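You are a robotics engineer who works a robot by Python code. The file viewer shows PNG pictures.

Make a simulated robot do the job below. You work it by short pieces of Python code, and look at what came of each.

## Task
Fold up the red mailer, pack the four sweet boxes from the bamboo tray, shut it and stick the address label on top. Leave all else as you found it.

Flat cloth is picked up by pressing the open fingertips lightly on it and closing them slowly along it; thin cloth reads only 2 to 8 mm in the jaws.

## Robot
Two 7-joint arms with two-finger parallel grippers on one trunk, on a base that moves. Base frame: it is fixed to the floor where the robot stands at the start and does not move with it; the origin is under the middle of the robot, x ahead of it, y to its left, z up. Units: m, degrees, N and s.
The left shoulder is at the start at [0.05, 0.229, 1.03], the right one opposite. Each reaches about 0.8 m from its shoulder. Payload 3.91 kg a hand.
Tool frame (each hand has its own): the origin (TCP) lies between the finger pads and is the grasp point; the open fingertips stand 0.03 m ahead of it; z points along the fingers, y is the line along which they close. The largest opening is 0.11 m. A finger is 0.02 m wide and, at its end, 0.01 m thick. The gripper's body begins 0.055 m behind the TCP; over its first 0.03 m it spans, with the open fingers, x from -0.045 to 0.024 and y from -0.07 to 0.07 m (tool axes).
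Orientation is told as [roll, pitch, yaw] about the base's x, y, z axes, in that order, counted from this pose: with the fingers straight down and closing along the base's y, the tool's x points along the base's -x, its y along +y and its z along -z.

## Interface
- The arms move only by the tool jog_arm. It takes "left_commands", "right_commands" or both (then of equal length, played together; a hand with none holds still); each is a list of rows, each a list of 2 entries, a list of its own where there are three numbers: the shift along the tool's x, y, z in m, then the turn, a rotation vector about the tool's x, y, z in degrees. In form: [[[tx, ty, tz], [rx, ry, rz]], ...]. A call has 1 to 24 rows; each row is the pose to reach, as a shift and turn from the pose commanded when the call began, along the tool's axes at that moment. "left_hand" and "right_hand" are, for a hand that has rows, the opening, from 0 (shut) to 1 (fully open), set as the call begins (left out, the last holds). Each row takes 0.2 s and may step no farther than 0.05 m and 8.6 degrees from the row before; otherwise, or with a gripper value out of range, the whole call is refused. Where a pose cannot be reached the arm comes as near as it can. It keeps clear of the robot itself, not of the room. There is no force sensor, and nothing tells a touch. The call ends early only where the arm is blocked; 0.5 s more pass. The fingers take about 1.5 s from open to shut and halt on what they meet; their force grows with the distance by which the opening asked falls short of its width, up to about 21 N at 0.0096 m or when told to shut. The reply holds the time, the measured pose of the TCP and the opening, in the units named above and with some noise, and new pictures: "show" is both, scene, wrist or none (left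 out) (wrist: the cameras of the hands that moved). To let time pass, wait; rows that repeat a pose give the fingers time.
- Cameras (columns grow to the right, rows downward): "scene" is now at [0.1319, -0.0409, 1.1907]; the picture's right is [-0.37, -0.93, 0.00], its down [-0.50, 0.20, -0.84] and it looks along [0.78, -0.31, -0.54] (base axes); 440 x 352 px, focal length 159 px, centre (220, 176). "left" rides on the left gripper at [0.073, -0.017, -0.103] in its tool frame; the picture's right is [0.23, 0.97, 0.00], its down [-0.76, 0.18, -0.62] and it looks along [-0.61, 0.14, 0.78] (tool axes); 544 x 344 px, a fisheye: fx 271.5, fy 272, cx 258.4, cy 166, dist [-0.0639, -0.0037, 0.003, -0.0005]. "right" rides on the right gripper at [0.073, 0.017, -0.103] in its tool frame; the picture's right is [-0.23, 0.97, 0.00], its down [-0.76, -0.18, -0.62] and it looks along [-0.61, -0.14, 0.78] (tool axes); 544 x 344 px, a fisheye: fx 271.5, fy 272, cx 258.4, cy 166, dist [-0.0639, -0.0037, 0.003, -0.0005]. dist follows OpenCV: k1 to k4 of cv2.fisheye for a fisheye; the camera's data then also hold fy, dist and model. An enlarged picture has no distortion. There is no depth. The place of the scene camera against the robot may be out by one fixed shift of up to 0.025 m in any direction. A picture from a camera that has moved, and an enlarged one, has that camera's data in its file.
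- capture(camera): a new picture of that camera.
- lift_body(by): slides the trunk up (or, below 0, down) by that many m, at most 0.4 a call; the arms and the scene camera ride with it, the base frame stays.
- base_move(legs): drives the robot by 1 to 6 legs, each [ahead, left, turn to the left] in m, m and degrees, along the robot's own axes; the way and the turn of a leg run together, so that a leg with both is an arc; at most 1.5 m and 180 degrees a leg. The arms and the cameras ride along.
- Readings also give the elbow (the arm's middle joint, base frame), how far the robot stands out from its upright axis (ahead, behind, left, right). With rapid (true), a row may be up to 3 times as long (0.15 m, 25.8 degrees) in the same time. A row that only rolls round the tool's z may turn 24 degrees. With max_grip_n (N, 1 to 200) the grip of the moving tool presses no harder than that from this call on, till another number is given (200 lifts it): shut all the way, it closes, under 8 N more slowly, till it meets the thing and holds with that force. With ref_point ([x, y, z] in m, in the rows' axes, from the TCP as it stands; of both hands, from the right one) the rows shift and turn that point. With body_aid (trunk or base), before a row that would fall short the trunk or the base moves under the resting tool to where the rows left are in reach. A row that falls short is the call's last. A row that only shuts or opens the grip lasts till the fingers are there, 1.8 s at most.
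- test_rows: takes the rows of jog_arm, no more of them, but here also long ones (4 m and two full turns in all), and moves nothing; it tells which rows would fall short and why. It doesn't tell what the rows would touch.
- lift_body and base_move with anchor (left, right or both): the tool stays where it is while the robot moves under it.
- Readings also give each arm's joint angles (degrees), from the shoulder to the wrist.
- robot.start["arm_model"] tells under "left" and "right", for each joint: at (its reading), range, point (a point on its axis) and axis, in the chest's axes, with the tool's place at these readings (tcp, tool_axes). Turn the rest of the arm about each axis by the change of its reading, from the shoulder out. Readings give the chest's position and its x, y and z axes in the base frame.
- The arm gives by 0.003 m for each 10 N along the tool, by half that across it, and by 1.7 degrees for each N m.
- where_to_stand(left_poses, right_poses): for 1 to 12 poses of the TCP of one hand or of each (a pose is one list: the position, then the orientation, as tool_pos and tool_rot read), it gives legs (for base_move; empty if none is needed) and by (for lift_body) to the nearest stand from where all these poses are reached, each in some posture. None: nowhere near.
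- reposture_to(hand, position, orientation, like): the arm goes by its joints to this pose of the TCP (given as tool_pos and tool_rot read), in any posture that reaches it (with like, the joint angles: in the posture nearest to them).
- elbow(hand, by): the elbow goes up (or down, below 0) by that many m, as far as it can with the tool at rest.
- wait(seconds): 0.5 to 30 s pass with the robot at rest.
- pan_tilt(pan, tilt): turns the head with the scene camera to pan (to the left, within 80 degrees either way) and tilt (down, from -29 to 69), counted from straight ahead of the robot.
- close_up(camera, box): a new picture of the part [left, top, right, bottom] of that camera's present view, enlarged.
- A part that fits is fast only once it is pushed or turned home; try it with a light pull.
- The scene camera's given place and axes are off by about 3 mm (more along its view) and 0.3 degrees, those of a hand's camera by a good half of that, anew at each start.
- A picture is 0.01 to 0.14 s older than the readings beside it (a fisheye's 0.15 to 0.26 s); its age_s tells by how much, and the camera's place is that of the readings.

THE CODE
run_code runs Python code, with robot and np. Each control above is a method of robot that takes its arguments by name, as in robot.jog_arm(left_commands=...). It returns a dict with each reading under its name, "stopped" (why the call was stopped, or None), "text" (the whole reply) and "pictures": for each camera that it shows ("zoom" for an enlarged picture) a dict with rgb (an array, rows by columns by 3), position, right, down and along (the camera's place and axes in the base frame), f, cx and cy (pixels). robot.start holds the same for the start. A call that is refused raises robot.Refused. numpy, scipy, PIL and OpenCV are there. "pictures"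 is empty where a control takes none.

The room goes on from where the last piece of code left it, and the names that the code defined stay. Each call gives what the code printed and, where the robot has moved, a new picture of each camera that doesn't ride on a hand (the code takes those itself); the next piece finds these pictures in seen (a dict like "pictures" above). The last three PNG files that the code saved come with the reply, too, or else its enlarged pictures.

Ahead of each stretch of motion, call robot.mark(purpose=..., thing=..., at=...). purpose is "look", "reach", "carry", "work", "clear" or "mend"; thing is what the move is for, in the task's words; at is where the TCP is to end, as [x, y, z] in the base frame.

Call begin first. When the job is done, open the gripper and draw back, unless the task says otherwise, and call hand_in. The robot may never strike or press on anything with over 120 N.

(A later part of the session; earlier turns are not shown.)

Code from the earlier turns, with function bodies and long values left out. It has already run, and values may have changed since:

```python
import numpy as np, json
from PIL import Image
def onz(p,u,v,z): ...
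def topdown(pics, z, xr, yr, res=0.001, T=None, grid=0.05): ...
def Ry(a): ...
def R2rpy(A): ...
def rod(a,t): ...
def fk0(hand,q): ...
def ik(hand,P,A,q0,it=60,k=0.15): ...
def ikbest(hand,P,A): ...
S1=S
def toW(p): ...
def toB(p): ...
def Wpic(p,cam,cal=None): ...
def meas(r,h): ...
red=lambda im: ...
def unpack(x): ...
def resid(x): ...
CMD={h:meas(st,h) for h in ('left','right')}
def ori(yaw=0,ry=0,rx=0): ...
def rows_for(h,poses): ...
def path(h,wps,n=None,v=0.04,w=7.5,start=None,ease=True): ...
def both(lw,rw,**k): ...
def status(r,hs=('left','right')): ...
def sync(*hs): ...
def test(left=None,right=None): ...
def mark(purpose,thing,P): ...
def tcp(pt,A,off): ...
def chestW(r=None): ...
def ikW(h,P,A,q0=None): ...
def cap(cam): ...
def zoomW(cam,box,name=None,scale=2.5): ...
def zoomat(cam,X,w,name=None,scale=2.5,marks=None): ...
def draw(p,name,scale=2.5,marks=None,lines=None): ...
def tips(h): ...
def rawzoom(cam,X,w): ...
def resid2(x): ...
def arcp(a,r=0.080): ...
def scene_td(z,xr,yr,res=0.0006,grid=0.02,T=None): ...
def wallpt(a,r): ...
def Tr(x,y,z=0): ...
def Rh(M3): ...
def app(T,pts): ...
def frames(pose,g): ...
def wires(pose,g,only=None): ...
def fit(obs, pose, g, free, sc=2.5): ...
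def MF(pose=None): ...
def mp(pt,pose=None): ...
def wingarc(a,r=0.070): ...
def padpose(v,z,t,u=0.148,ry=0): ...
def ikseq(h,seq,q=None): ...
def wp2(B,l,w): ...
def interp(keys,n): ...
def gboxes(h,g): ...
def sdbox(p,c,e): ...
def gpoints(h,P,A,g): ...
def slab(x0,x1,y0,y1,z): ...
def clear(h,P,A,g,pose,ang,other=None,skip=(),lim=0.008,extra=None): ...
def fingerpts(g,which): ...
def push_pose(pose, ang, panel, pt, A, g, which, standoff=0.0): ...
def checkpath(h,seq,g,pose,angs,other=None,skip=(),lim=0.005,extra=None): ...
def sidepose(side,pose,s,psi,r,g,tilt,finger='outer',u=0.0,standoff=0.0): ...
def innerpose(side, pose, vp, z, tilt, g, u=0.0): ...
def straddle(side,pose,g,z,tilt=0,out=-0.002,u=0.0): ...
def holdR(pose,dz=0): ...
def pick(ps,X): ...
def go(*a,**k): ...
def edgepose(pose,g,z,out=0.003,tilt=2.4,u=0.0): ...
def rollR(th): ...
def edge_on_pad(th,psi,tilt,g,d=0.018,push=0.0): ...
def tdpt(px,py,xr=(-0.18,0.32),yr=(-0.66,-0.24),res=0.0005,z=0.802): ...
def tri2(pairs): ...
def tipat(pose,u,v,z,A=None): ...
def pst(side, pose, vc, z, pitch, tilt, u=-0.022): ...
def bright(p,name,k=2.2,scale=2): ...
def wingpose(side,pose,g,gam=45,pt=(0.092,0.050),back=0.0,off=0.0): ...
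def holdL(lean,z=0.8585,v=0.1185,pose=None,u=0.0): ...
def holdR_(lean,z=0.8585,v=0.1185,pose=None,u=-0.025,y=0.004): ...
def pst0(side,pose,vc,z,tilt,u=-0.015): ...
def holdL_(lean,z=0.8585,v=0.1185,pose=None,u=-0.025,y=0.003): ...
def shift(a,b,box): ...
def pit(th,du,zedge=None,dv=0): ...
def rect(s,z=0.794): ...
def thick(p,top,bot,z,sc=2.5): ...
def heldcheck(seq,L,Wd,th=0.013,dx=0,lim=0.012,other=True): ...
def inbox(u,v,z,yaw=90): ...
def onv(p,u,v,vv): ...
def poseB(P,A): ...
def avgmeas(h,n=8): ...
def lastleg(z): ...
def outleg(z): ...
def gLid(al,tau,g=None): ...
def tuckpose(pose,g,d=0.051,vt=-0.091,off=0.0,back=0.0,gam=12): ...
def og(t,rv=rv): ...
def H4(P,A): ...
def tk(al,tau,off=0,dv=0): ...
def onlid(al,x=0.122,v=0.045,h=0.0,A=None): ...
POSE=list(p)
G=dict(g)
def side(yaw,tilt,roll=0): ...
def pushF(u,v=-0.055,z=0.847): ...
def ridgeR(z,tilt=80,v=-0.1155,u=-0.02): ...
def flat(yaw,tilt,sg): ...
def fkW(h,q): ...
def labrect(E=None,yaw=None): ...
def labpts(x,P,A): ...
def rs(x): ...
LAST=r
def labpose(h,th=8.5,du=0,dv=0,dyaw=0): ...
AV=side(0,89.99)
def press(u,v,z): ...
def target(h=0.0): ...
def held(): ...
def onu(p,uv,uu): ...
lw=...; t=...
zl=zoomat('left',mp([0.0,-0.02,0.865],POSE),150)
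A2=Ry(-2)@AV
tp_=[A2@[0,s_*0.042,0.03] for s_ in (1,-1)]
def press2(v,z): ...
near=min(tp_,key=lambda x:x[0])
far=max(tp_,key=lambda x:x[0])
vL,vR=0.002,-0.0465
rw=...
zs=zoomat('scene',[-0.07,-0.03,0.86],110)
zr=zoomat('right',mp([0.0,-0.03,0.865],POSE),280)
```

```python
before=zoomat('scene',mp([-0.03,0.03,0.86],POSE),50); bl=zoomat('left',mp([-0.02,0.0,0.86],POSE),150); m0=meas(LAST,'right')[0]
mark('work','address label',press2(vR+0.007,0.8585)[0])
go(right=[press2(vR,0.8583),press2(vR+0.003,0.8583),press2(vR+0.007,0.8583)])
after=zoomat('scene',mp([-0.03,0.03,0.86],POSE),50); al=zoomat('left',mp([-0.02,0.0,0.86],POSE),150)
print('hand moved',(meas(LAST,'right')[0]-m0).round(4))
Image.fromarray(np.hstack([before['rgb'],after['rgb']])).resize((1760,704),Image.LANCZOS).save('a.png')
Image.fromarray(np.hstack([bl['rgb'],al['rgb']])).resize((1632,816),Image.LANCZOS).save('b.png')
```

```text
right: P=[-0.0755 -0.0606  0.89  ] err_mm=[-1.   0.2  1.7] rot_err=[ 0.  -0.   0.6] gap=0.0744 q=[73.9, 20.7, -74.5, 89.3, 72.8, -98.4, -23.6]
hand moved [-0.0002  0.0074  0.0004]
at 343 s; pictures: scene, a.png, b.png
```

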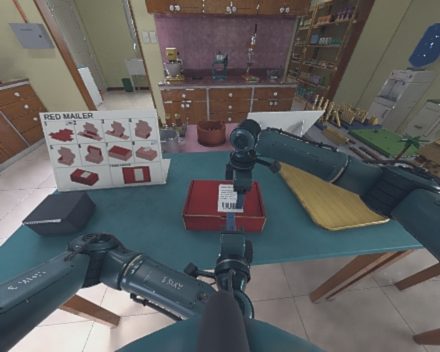

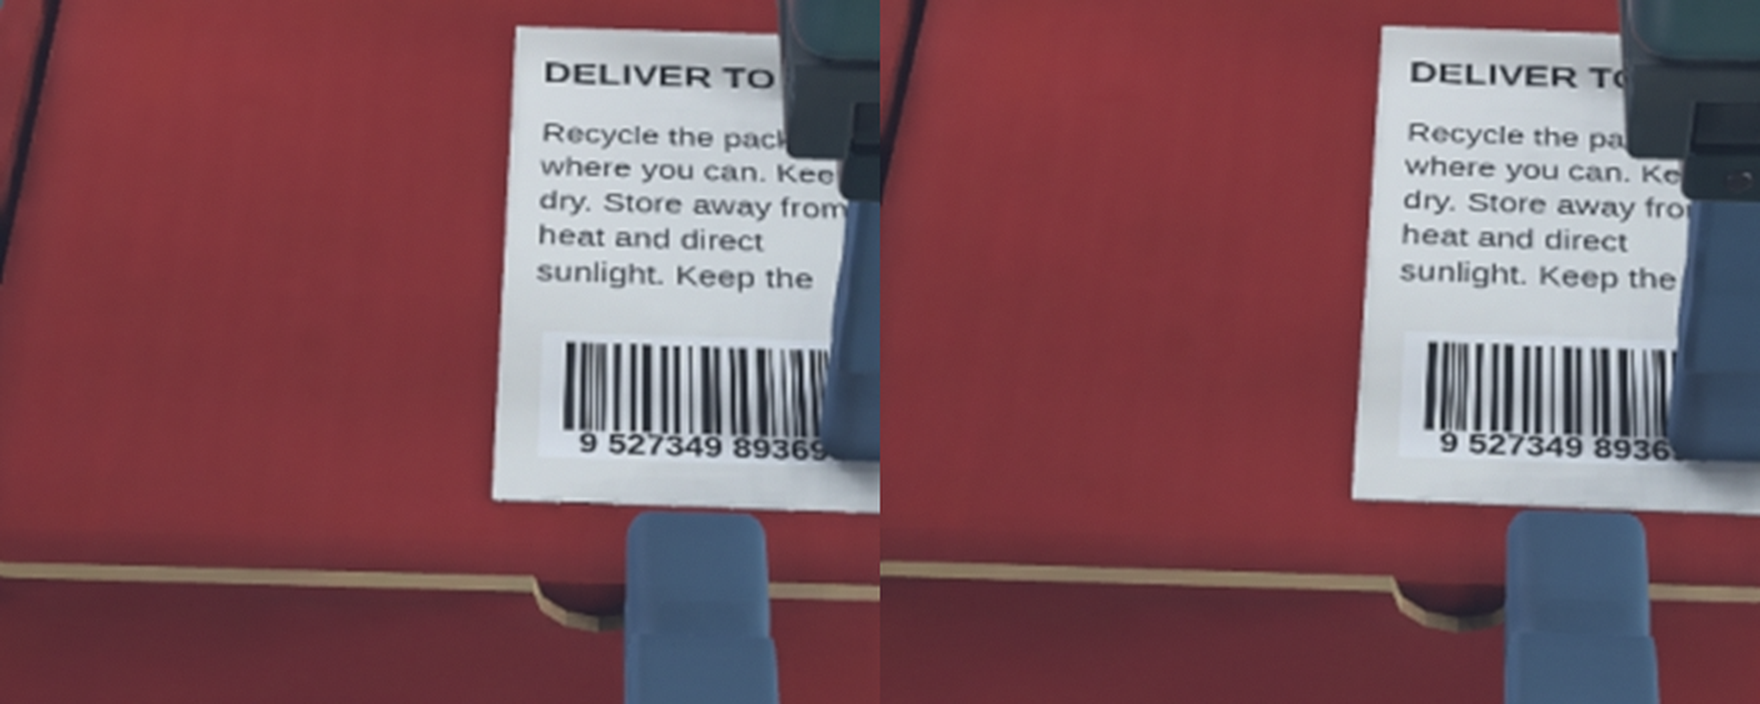

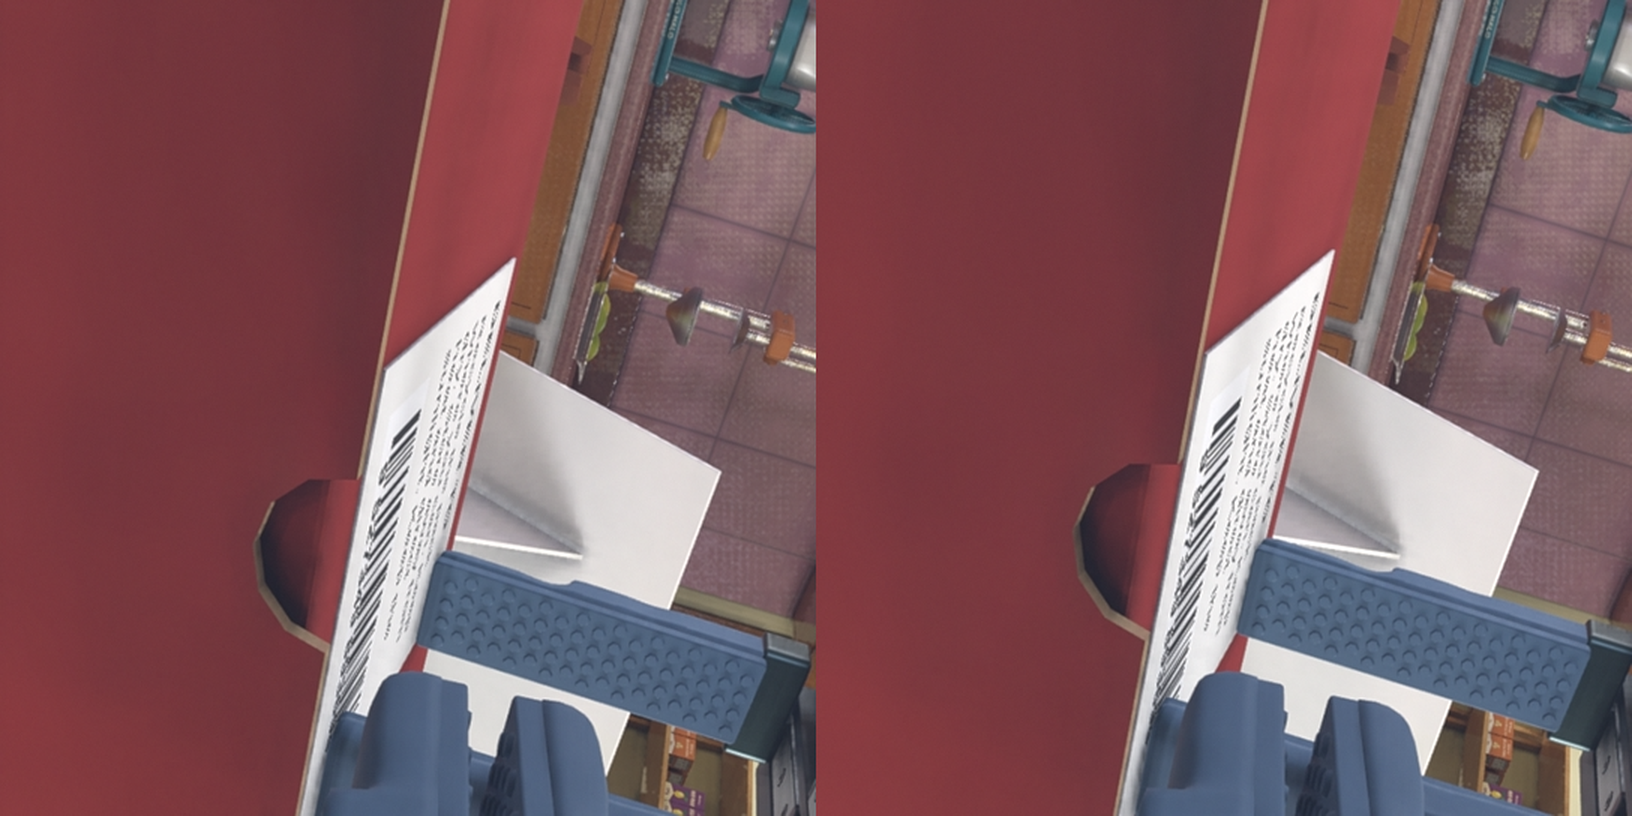

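```python
Pr,Ar=CMD['right']; Pl,Al=CMD['left']
r1=[(Pr+[0,0,0.008],Ar),(Pr+[0,-0.004,0.028],Ar)]
r2=path('right',[(np.array([-0.075,-0.12,0.955]),Ar),(np.array([-0.085,-0.19,0.98]),Ar)],start=r1[-1],n=5)
l2=path('left',[(Pl+[-0.004,0.02,0.03],Al)],n=5)
t=robot.test_rows(left_commands=rows_for('left',[CMD['left']]*2+l2),right_commands=rows_for('right',r1+r2))['text']; print(t); assert 'every row' in t
checkpath('left',l2,[0.02,0.035,0.05,0.065,0.08],POSE,G,[(P,A,0.11) for P,A in r2],lim=0.012)
mark('clear','red mailer',r2[-1][0])
go(right=r1,quiet=True)
go(left=l2,right=r2,lh=0.75,rh=1.0)
r=robot.base_move(legs=[[-0.12,0,0]]); LAST=r; print(r['stopped'],r['robot x, y, heading']); sync('left','right')
zs=zoomat('scene',[-0.07,-0.02,0.84],100); bright(zs,'a.png',1.3,2.5)
ps=cap('scene'); draw(ps,'b.png',3)
zl=zoomat('left',mp([0.0,0.0,0.85],POSE),300); bright(zl,'c.png',1.2,2)
```

```text
every row is in reach
left: P=[-0.1947 -0.0084  0.9168] err_mm=[-1.6  2.4  1.6] rot_err=[-0.3  0.4 -0.1] gap=0.082 q=[41.3, 14.3, -93.2, 126.0, -42.7, -106.4, -12.1]
right: P=[-0.086  -0.1904  0.9796] err_mm=[-1.  -0.4 -0.4] rot_err=[ 0.2 -0.2  0.5] gap=0.1097 q=[83.0, 41.6, -70.9, 100.4, 85.5, -103.7, -31.4]
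None [0.0562, -0.3354, -22.1]
at 346 s; pictures: scene, a.png, b.png, c.png
```

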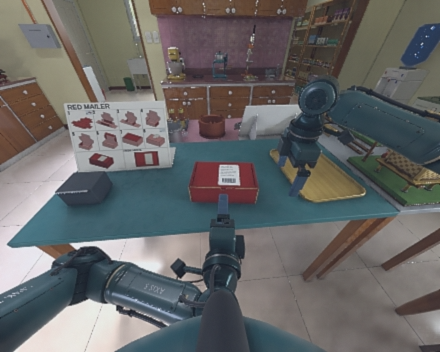

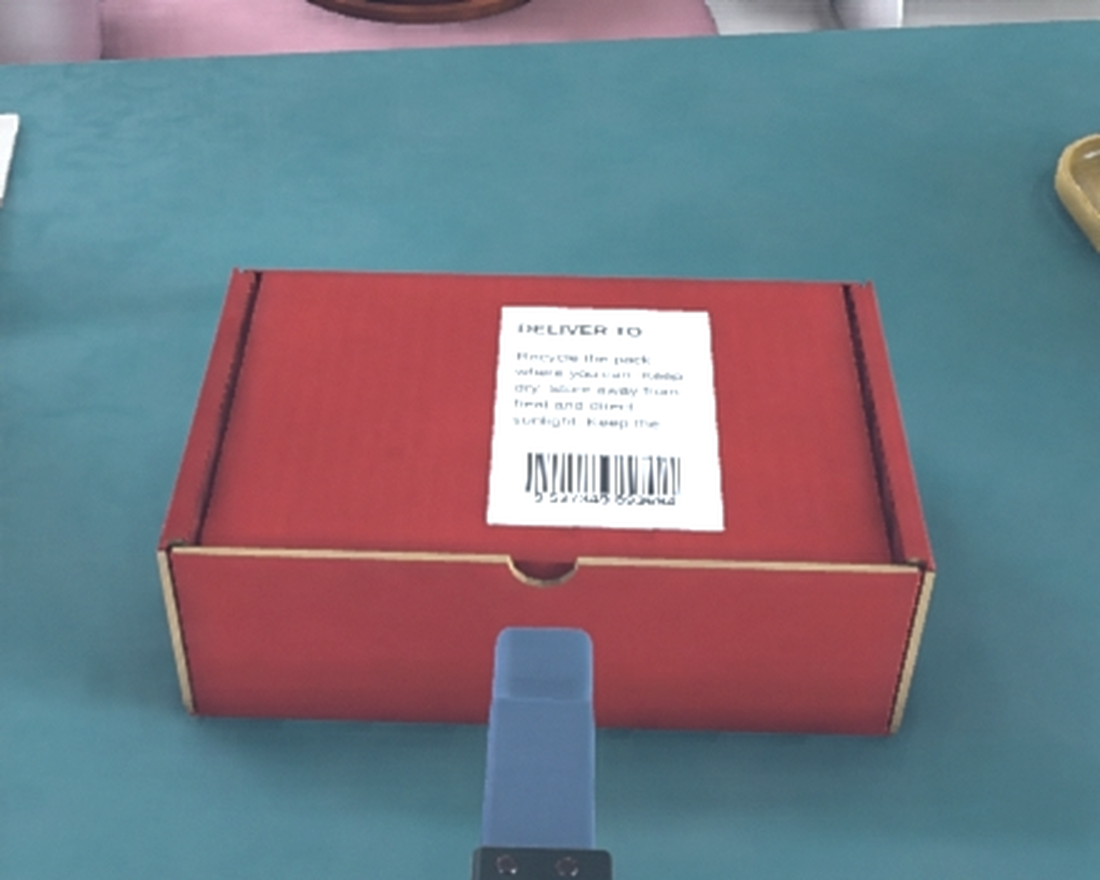

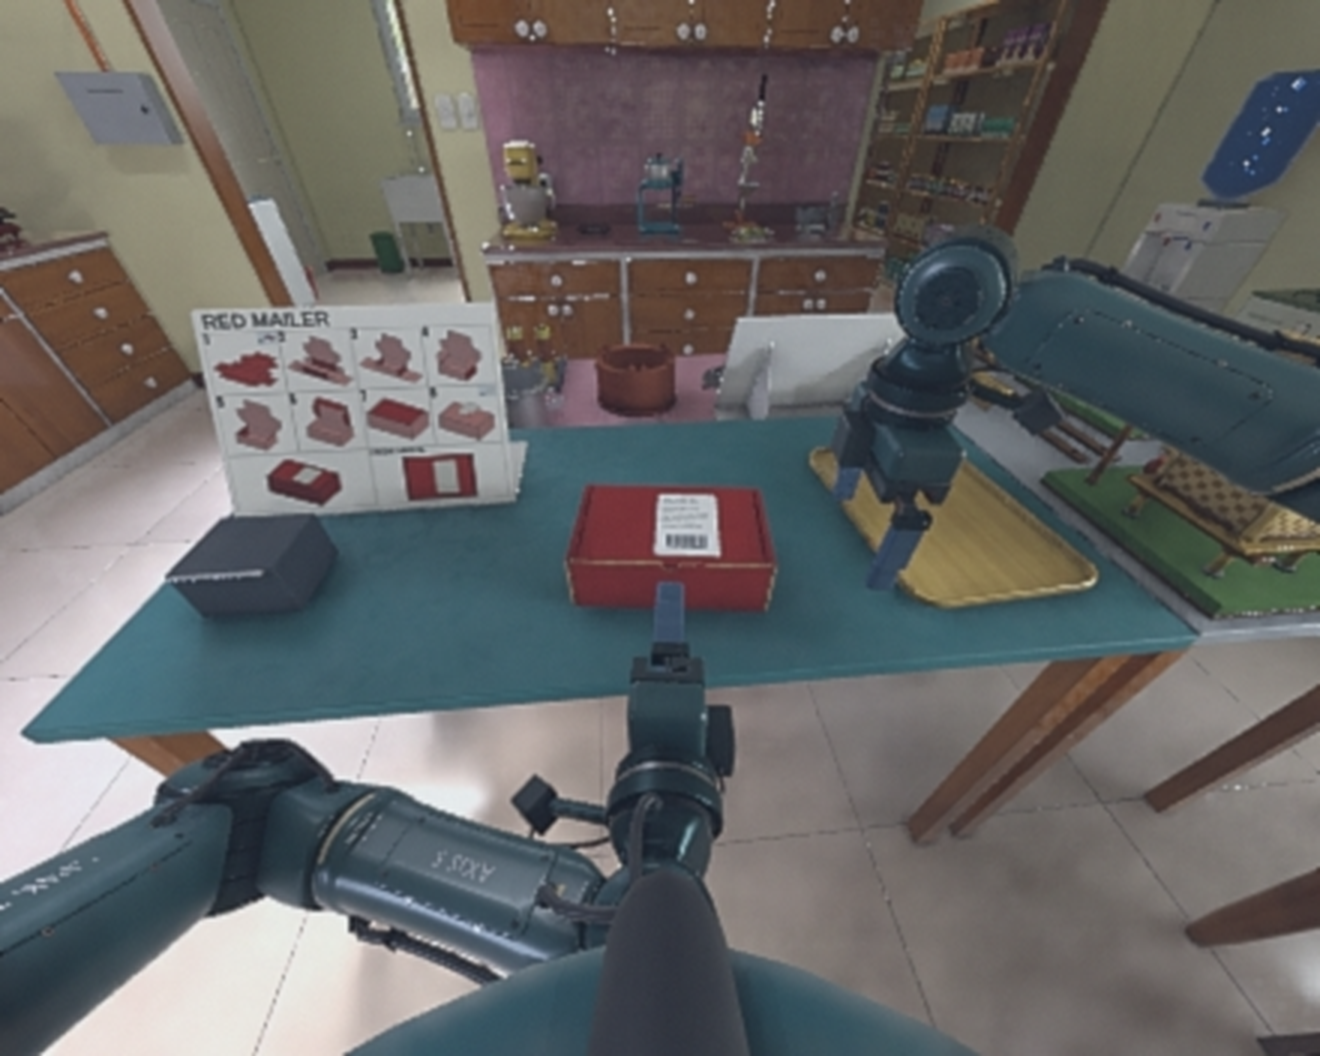

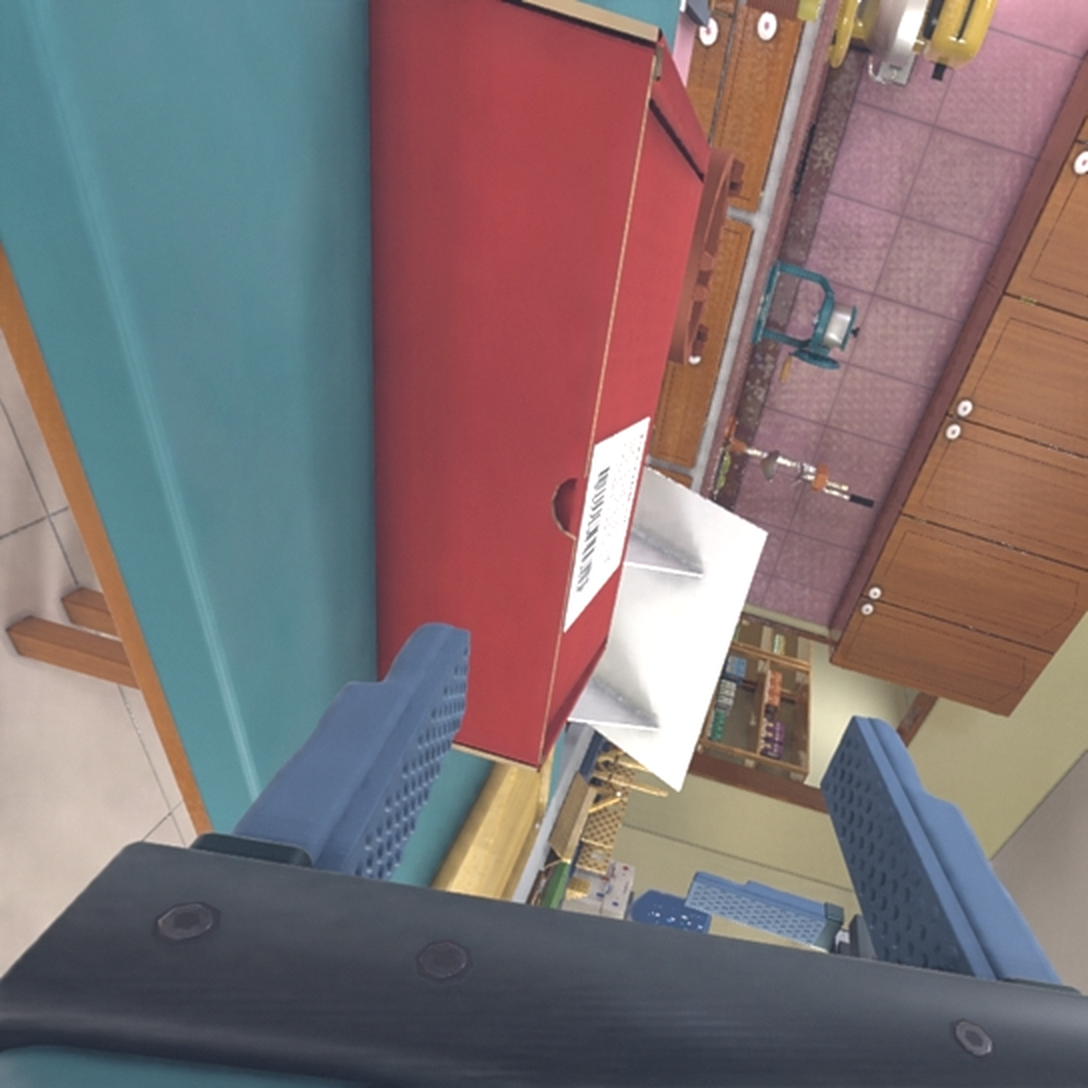

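```python
LAST=robot.wait(seconds=5)
z2=zoomat('scene',[-0.07,-0.02,0.84],100); bright(z2,'a.png',1.1,2.5)
print('shift after 5 s (px): lid front',shift(zs,z2,(190,205,250,240)),'label',shift(zs,z2,(185,115,295,220)))
obs=[(zs,'sL',(-0.0785,0.081,-0.0013),(157,551)),(zs,'sR',(-0.0785,-0.081,-0.0013),(935,573)),(zs,'sL',(0.0785,0.081,-0.0013),(234,268)),(zs,'sR',(0.0785,-0.081,-0.0013),(872,282))]
pf,_=fit(obs,POSE,G,['x','y','yaw']); M=np.linalg.inv(MF(pf))
c=np.array([(M@np.r_[onz(zs,u/2.5,v/2.5,zz),1])[:2] for u,v,zz in ((502,307,0.861),(708,311,0.861),(724,530,0.857),(487,524,0.857))]); print('label',c.round(4),'centre',c.mean(0).round(4))
ps=cap('scene'); S1w=Wpic(S1,'scene') if S1['position'][0]>0.2 else S1
a=topdown([S1w],0.80,(-0.3,0.35),(-0.7,0.7),0.0013); b=topdown([ps],0.80,(-0.3,0.35),(-0.7,0.7),0.0013)
g=lambda x: np.array(x[0] if isinstance(x,tuple) else x)[...,:3].astype(np.uint8)
Image.fromarray(np.vstack([g(a),g(b)])).save('b.png')
```

```text
shift after 5 s (px): lid front [-0.01 -0.49  1.  ] label [-0.04 -0.45  1.  ]
fit [-0.0746 -0.0181 -2.0505] {} res [-4.  1.  2. -1. -2. -1.  3. -2.]
label [[ 0.0581  0.0183]
 [ 0.0584 -0.0585]
 [-0.056  -0.0583]
 [-0.056   0.0186]] centre [ 0.0011 -0.02  ]
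at 351 s; pictures: scene, a.png, b.png
```

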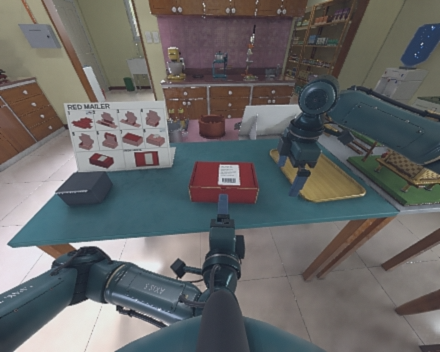

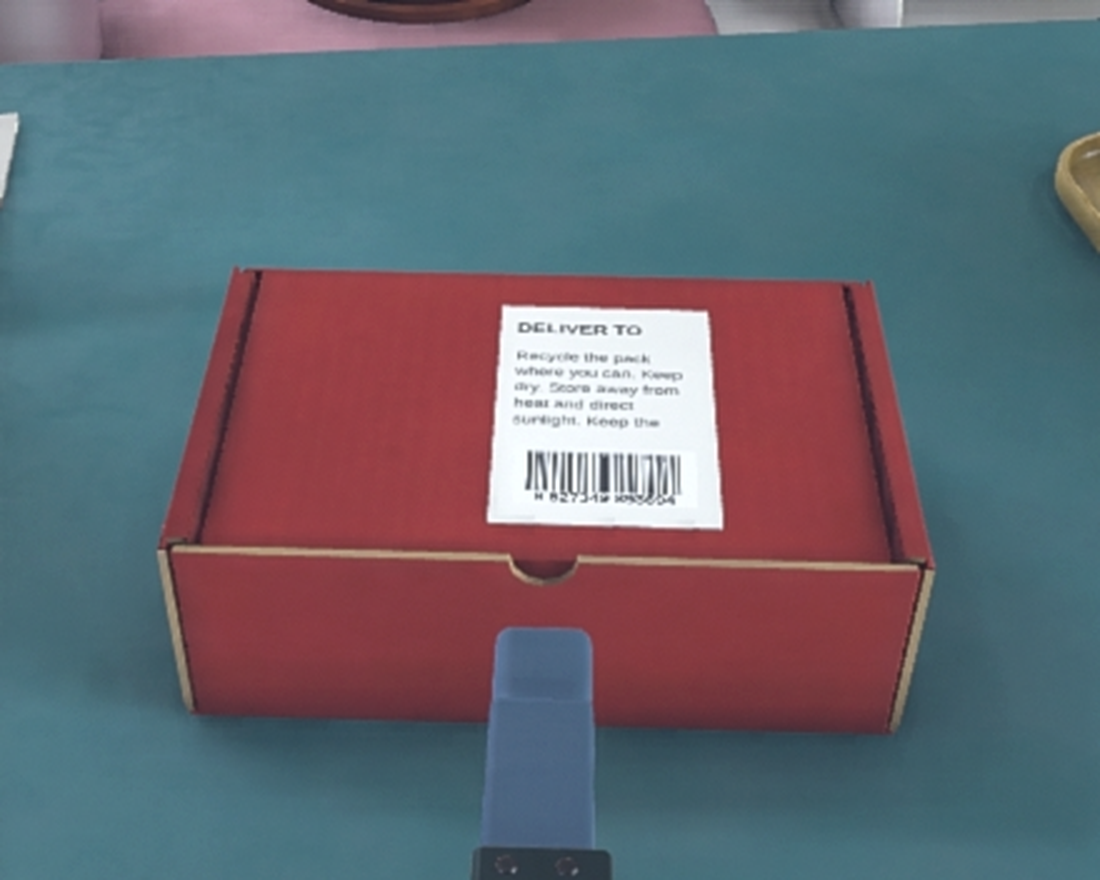

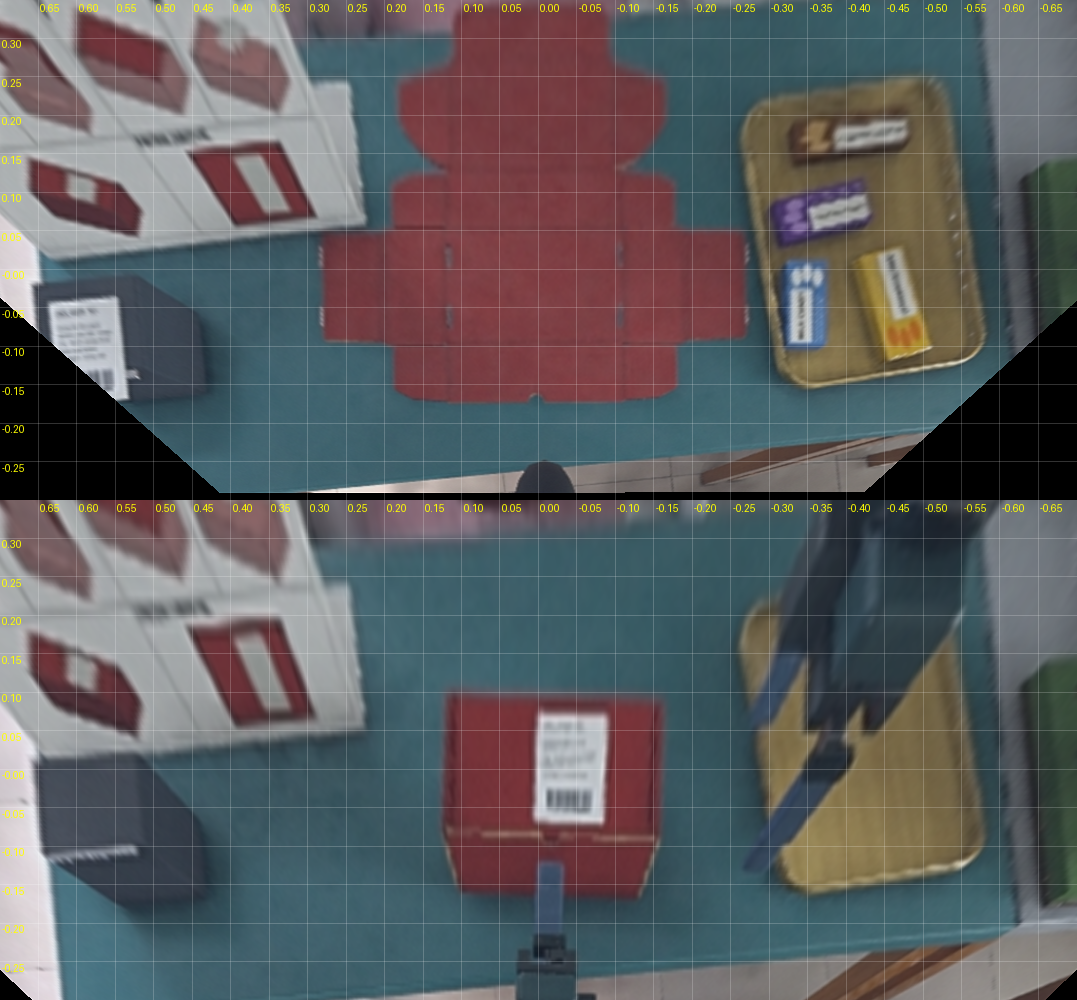

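Request:
hand_in()

```text
Handed in.
```

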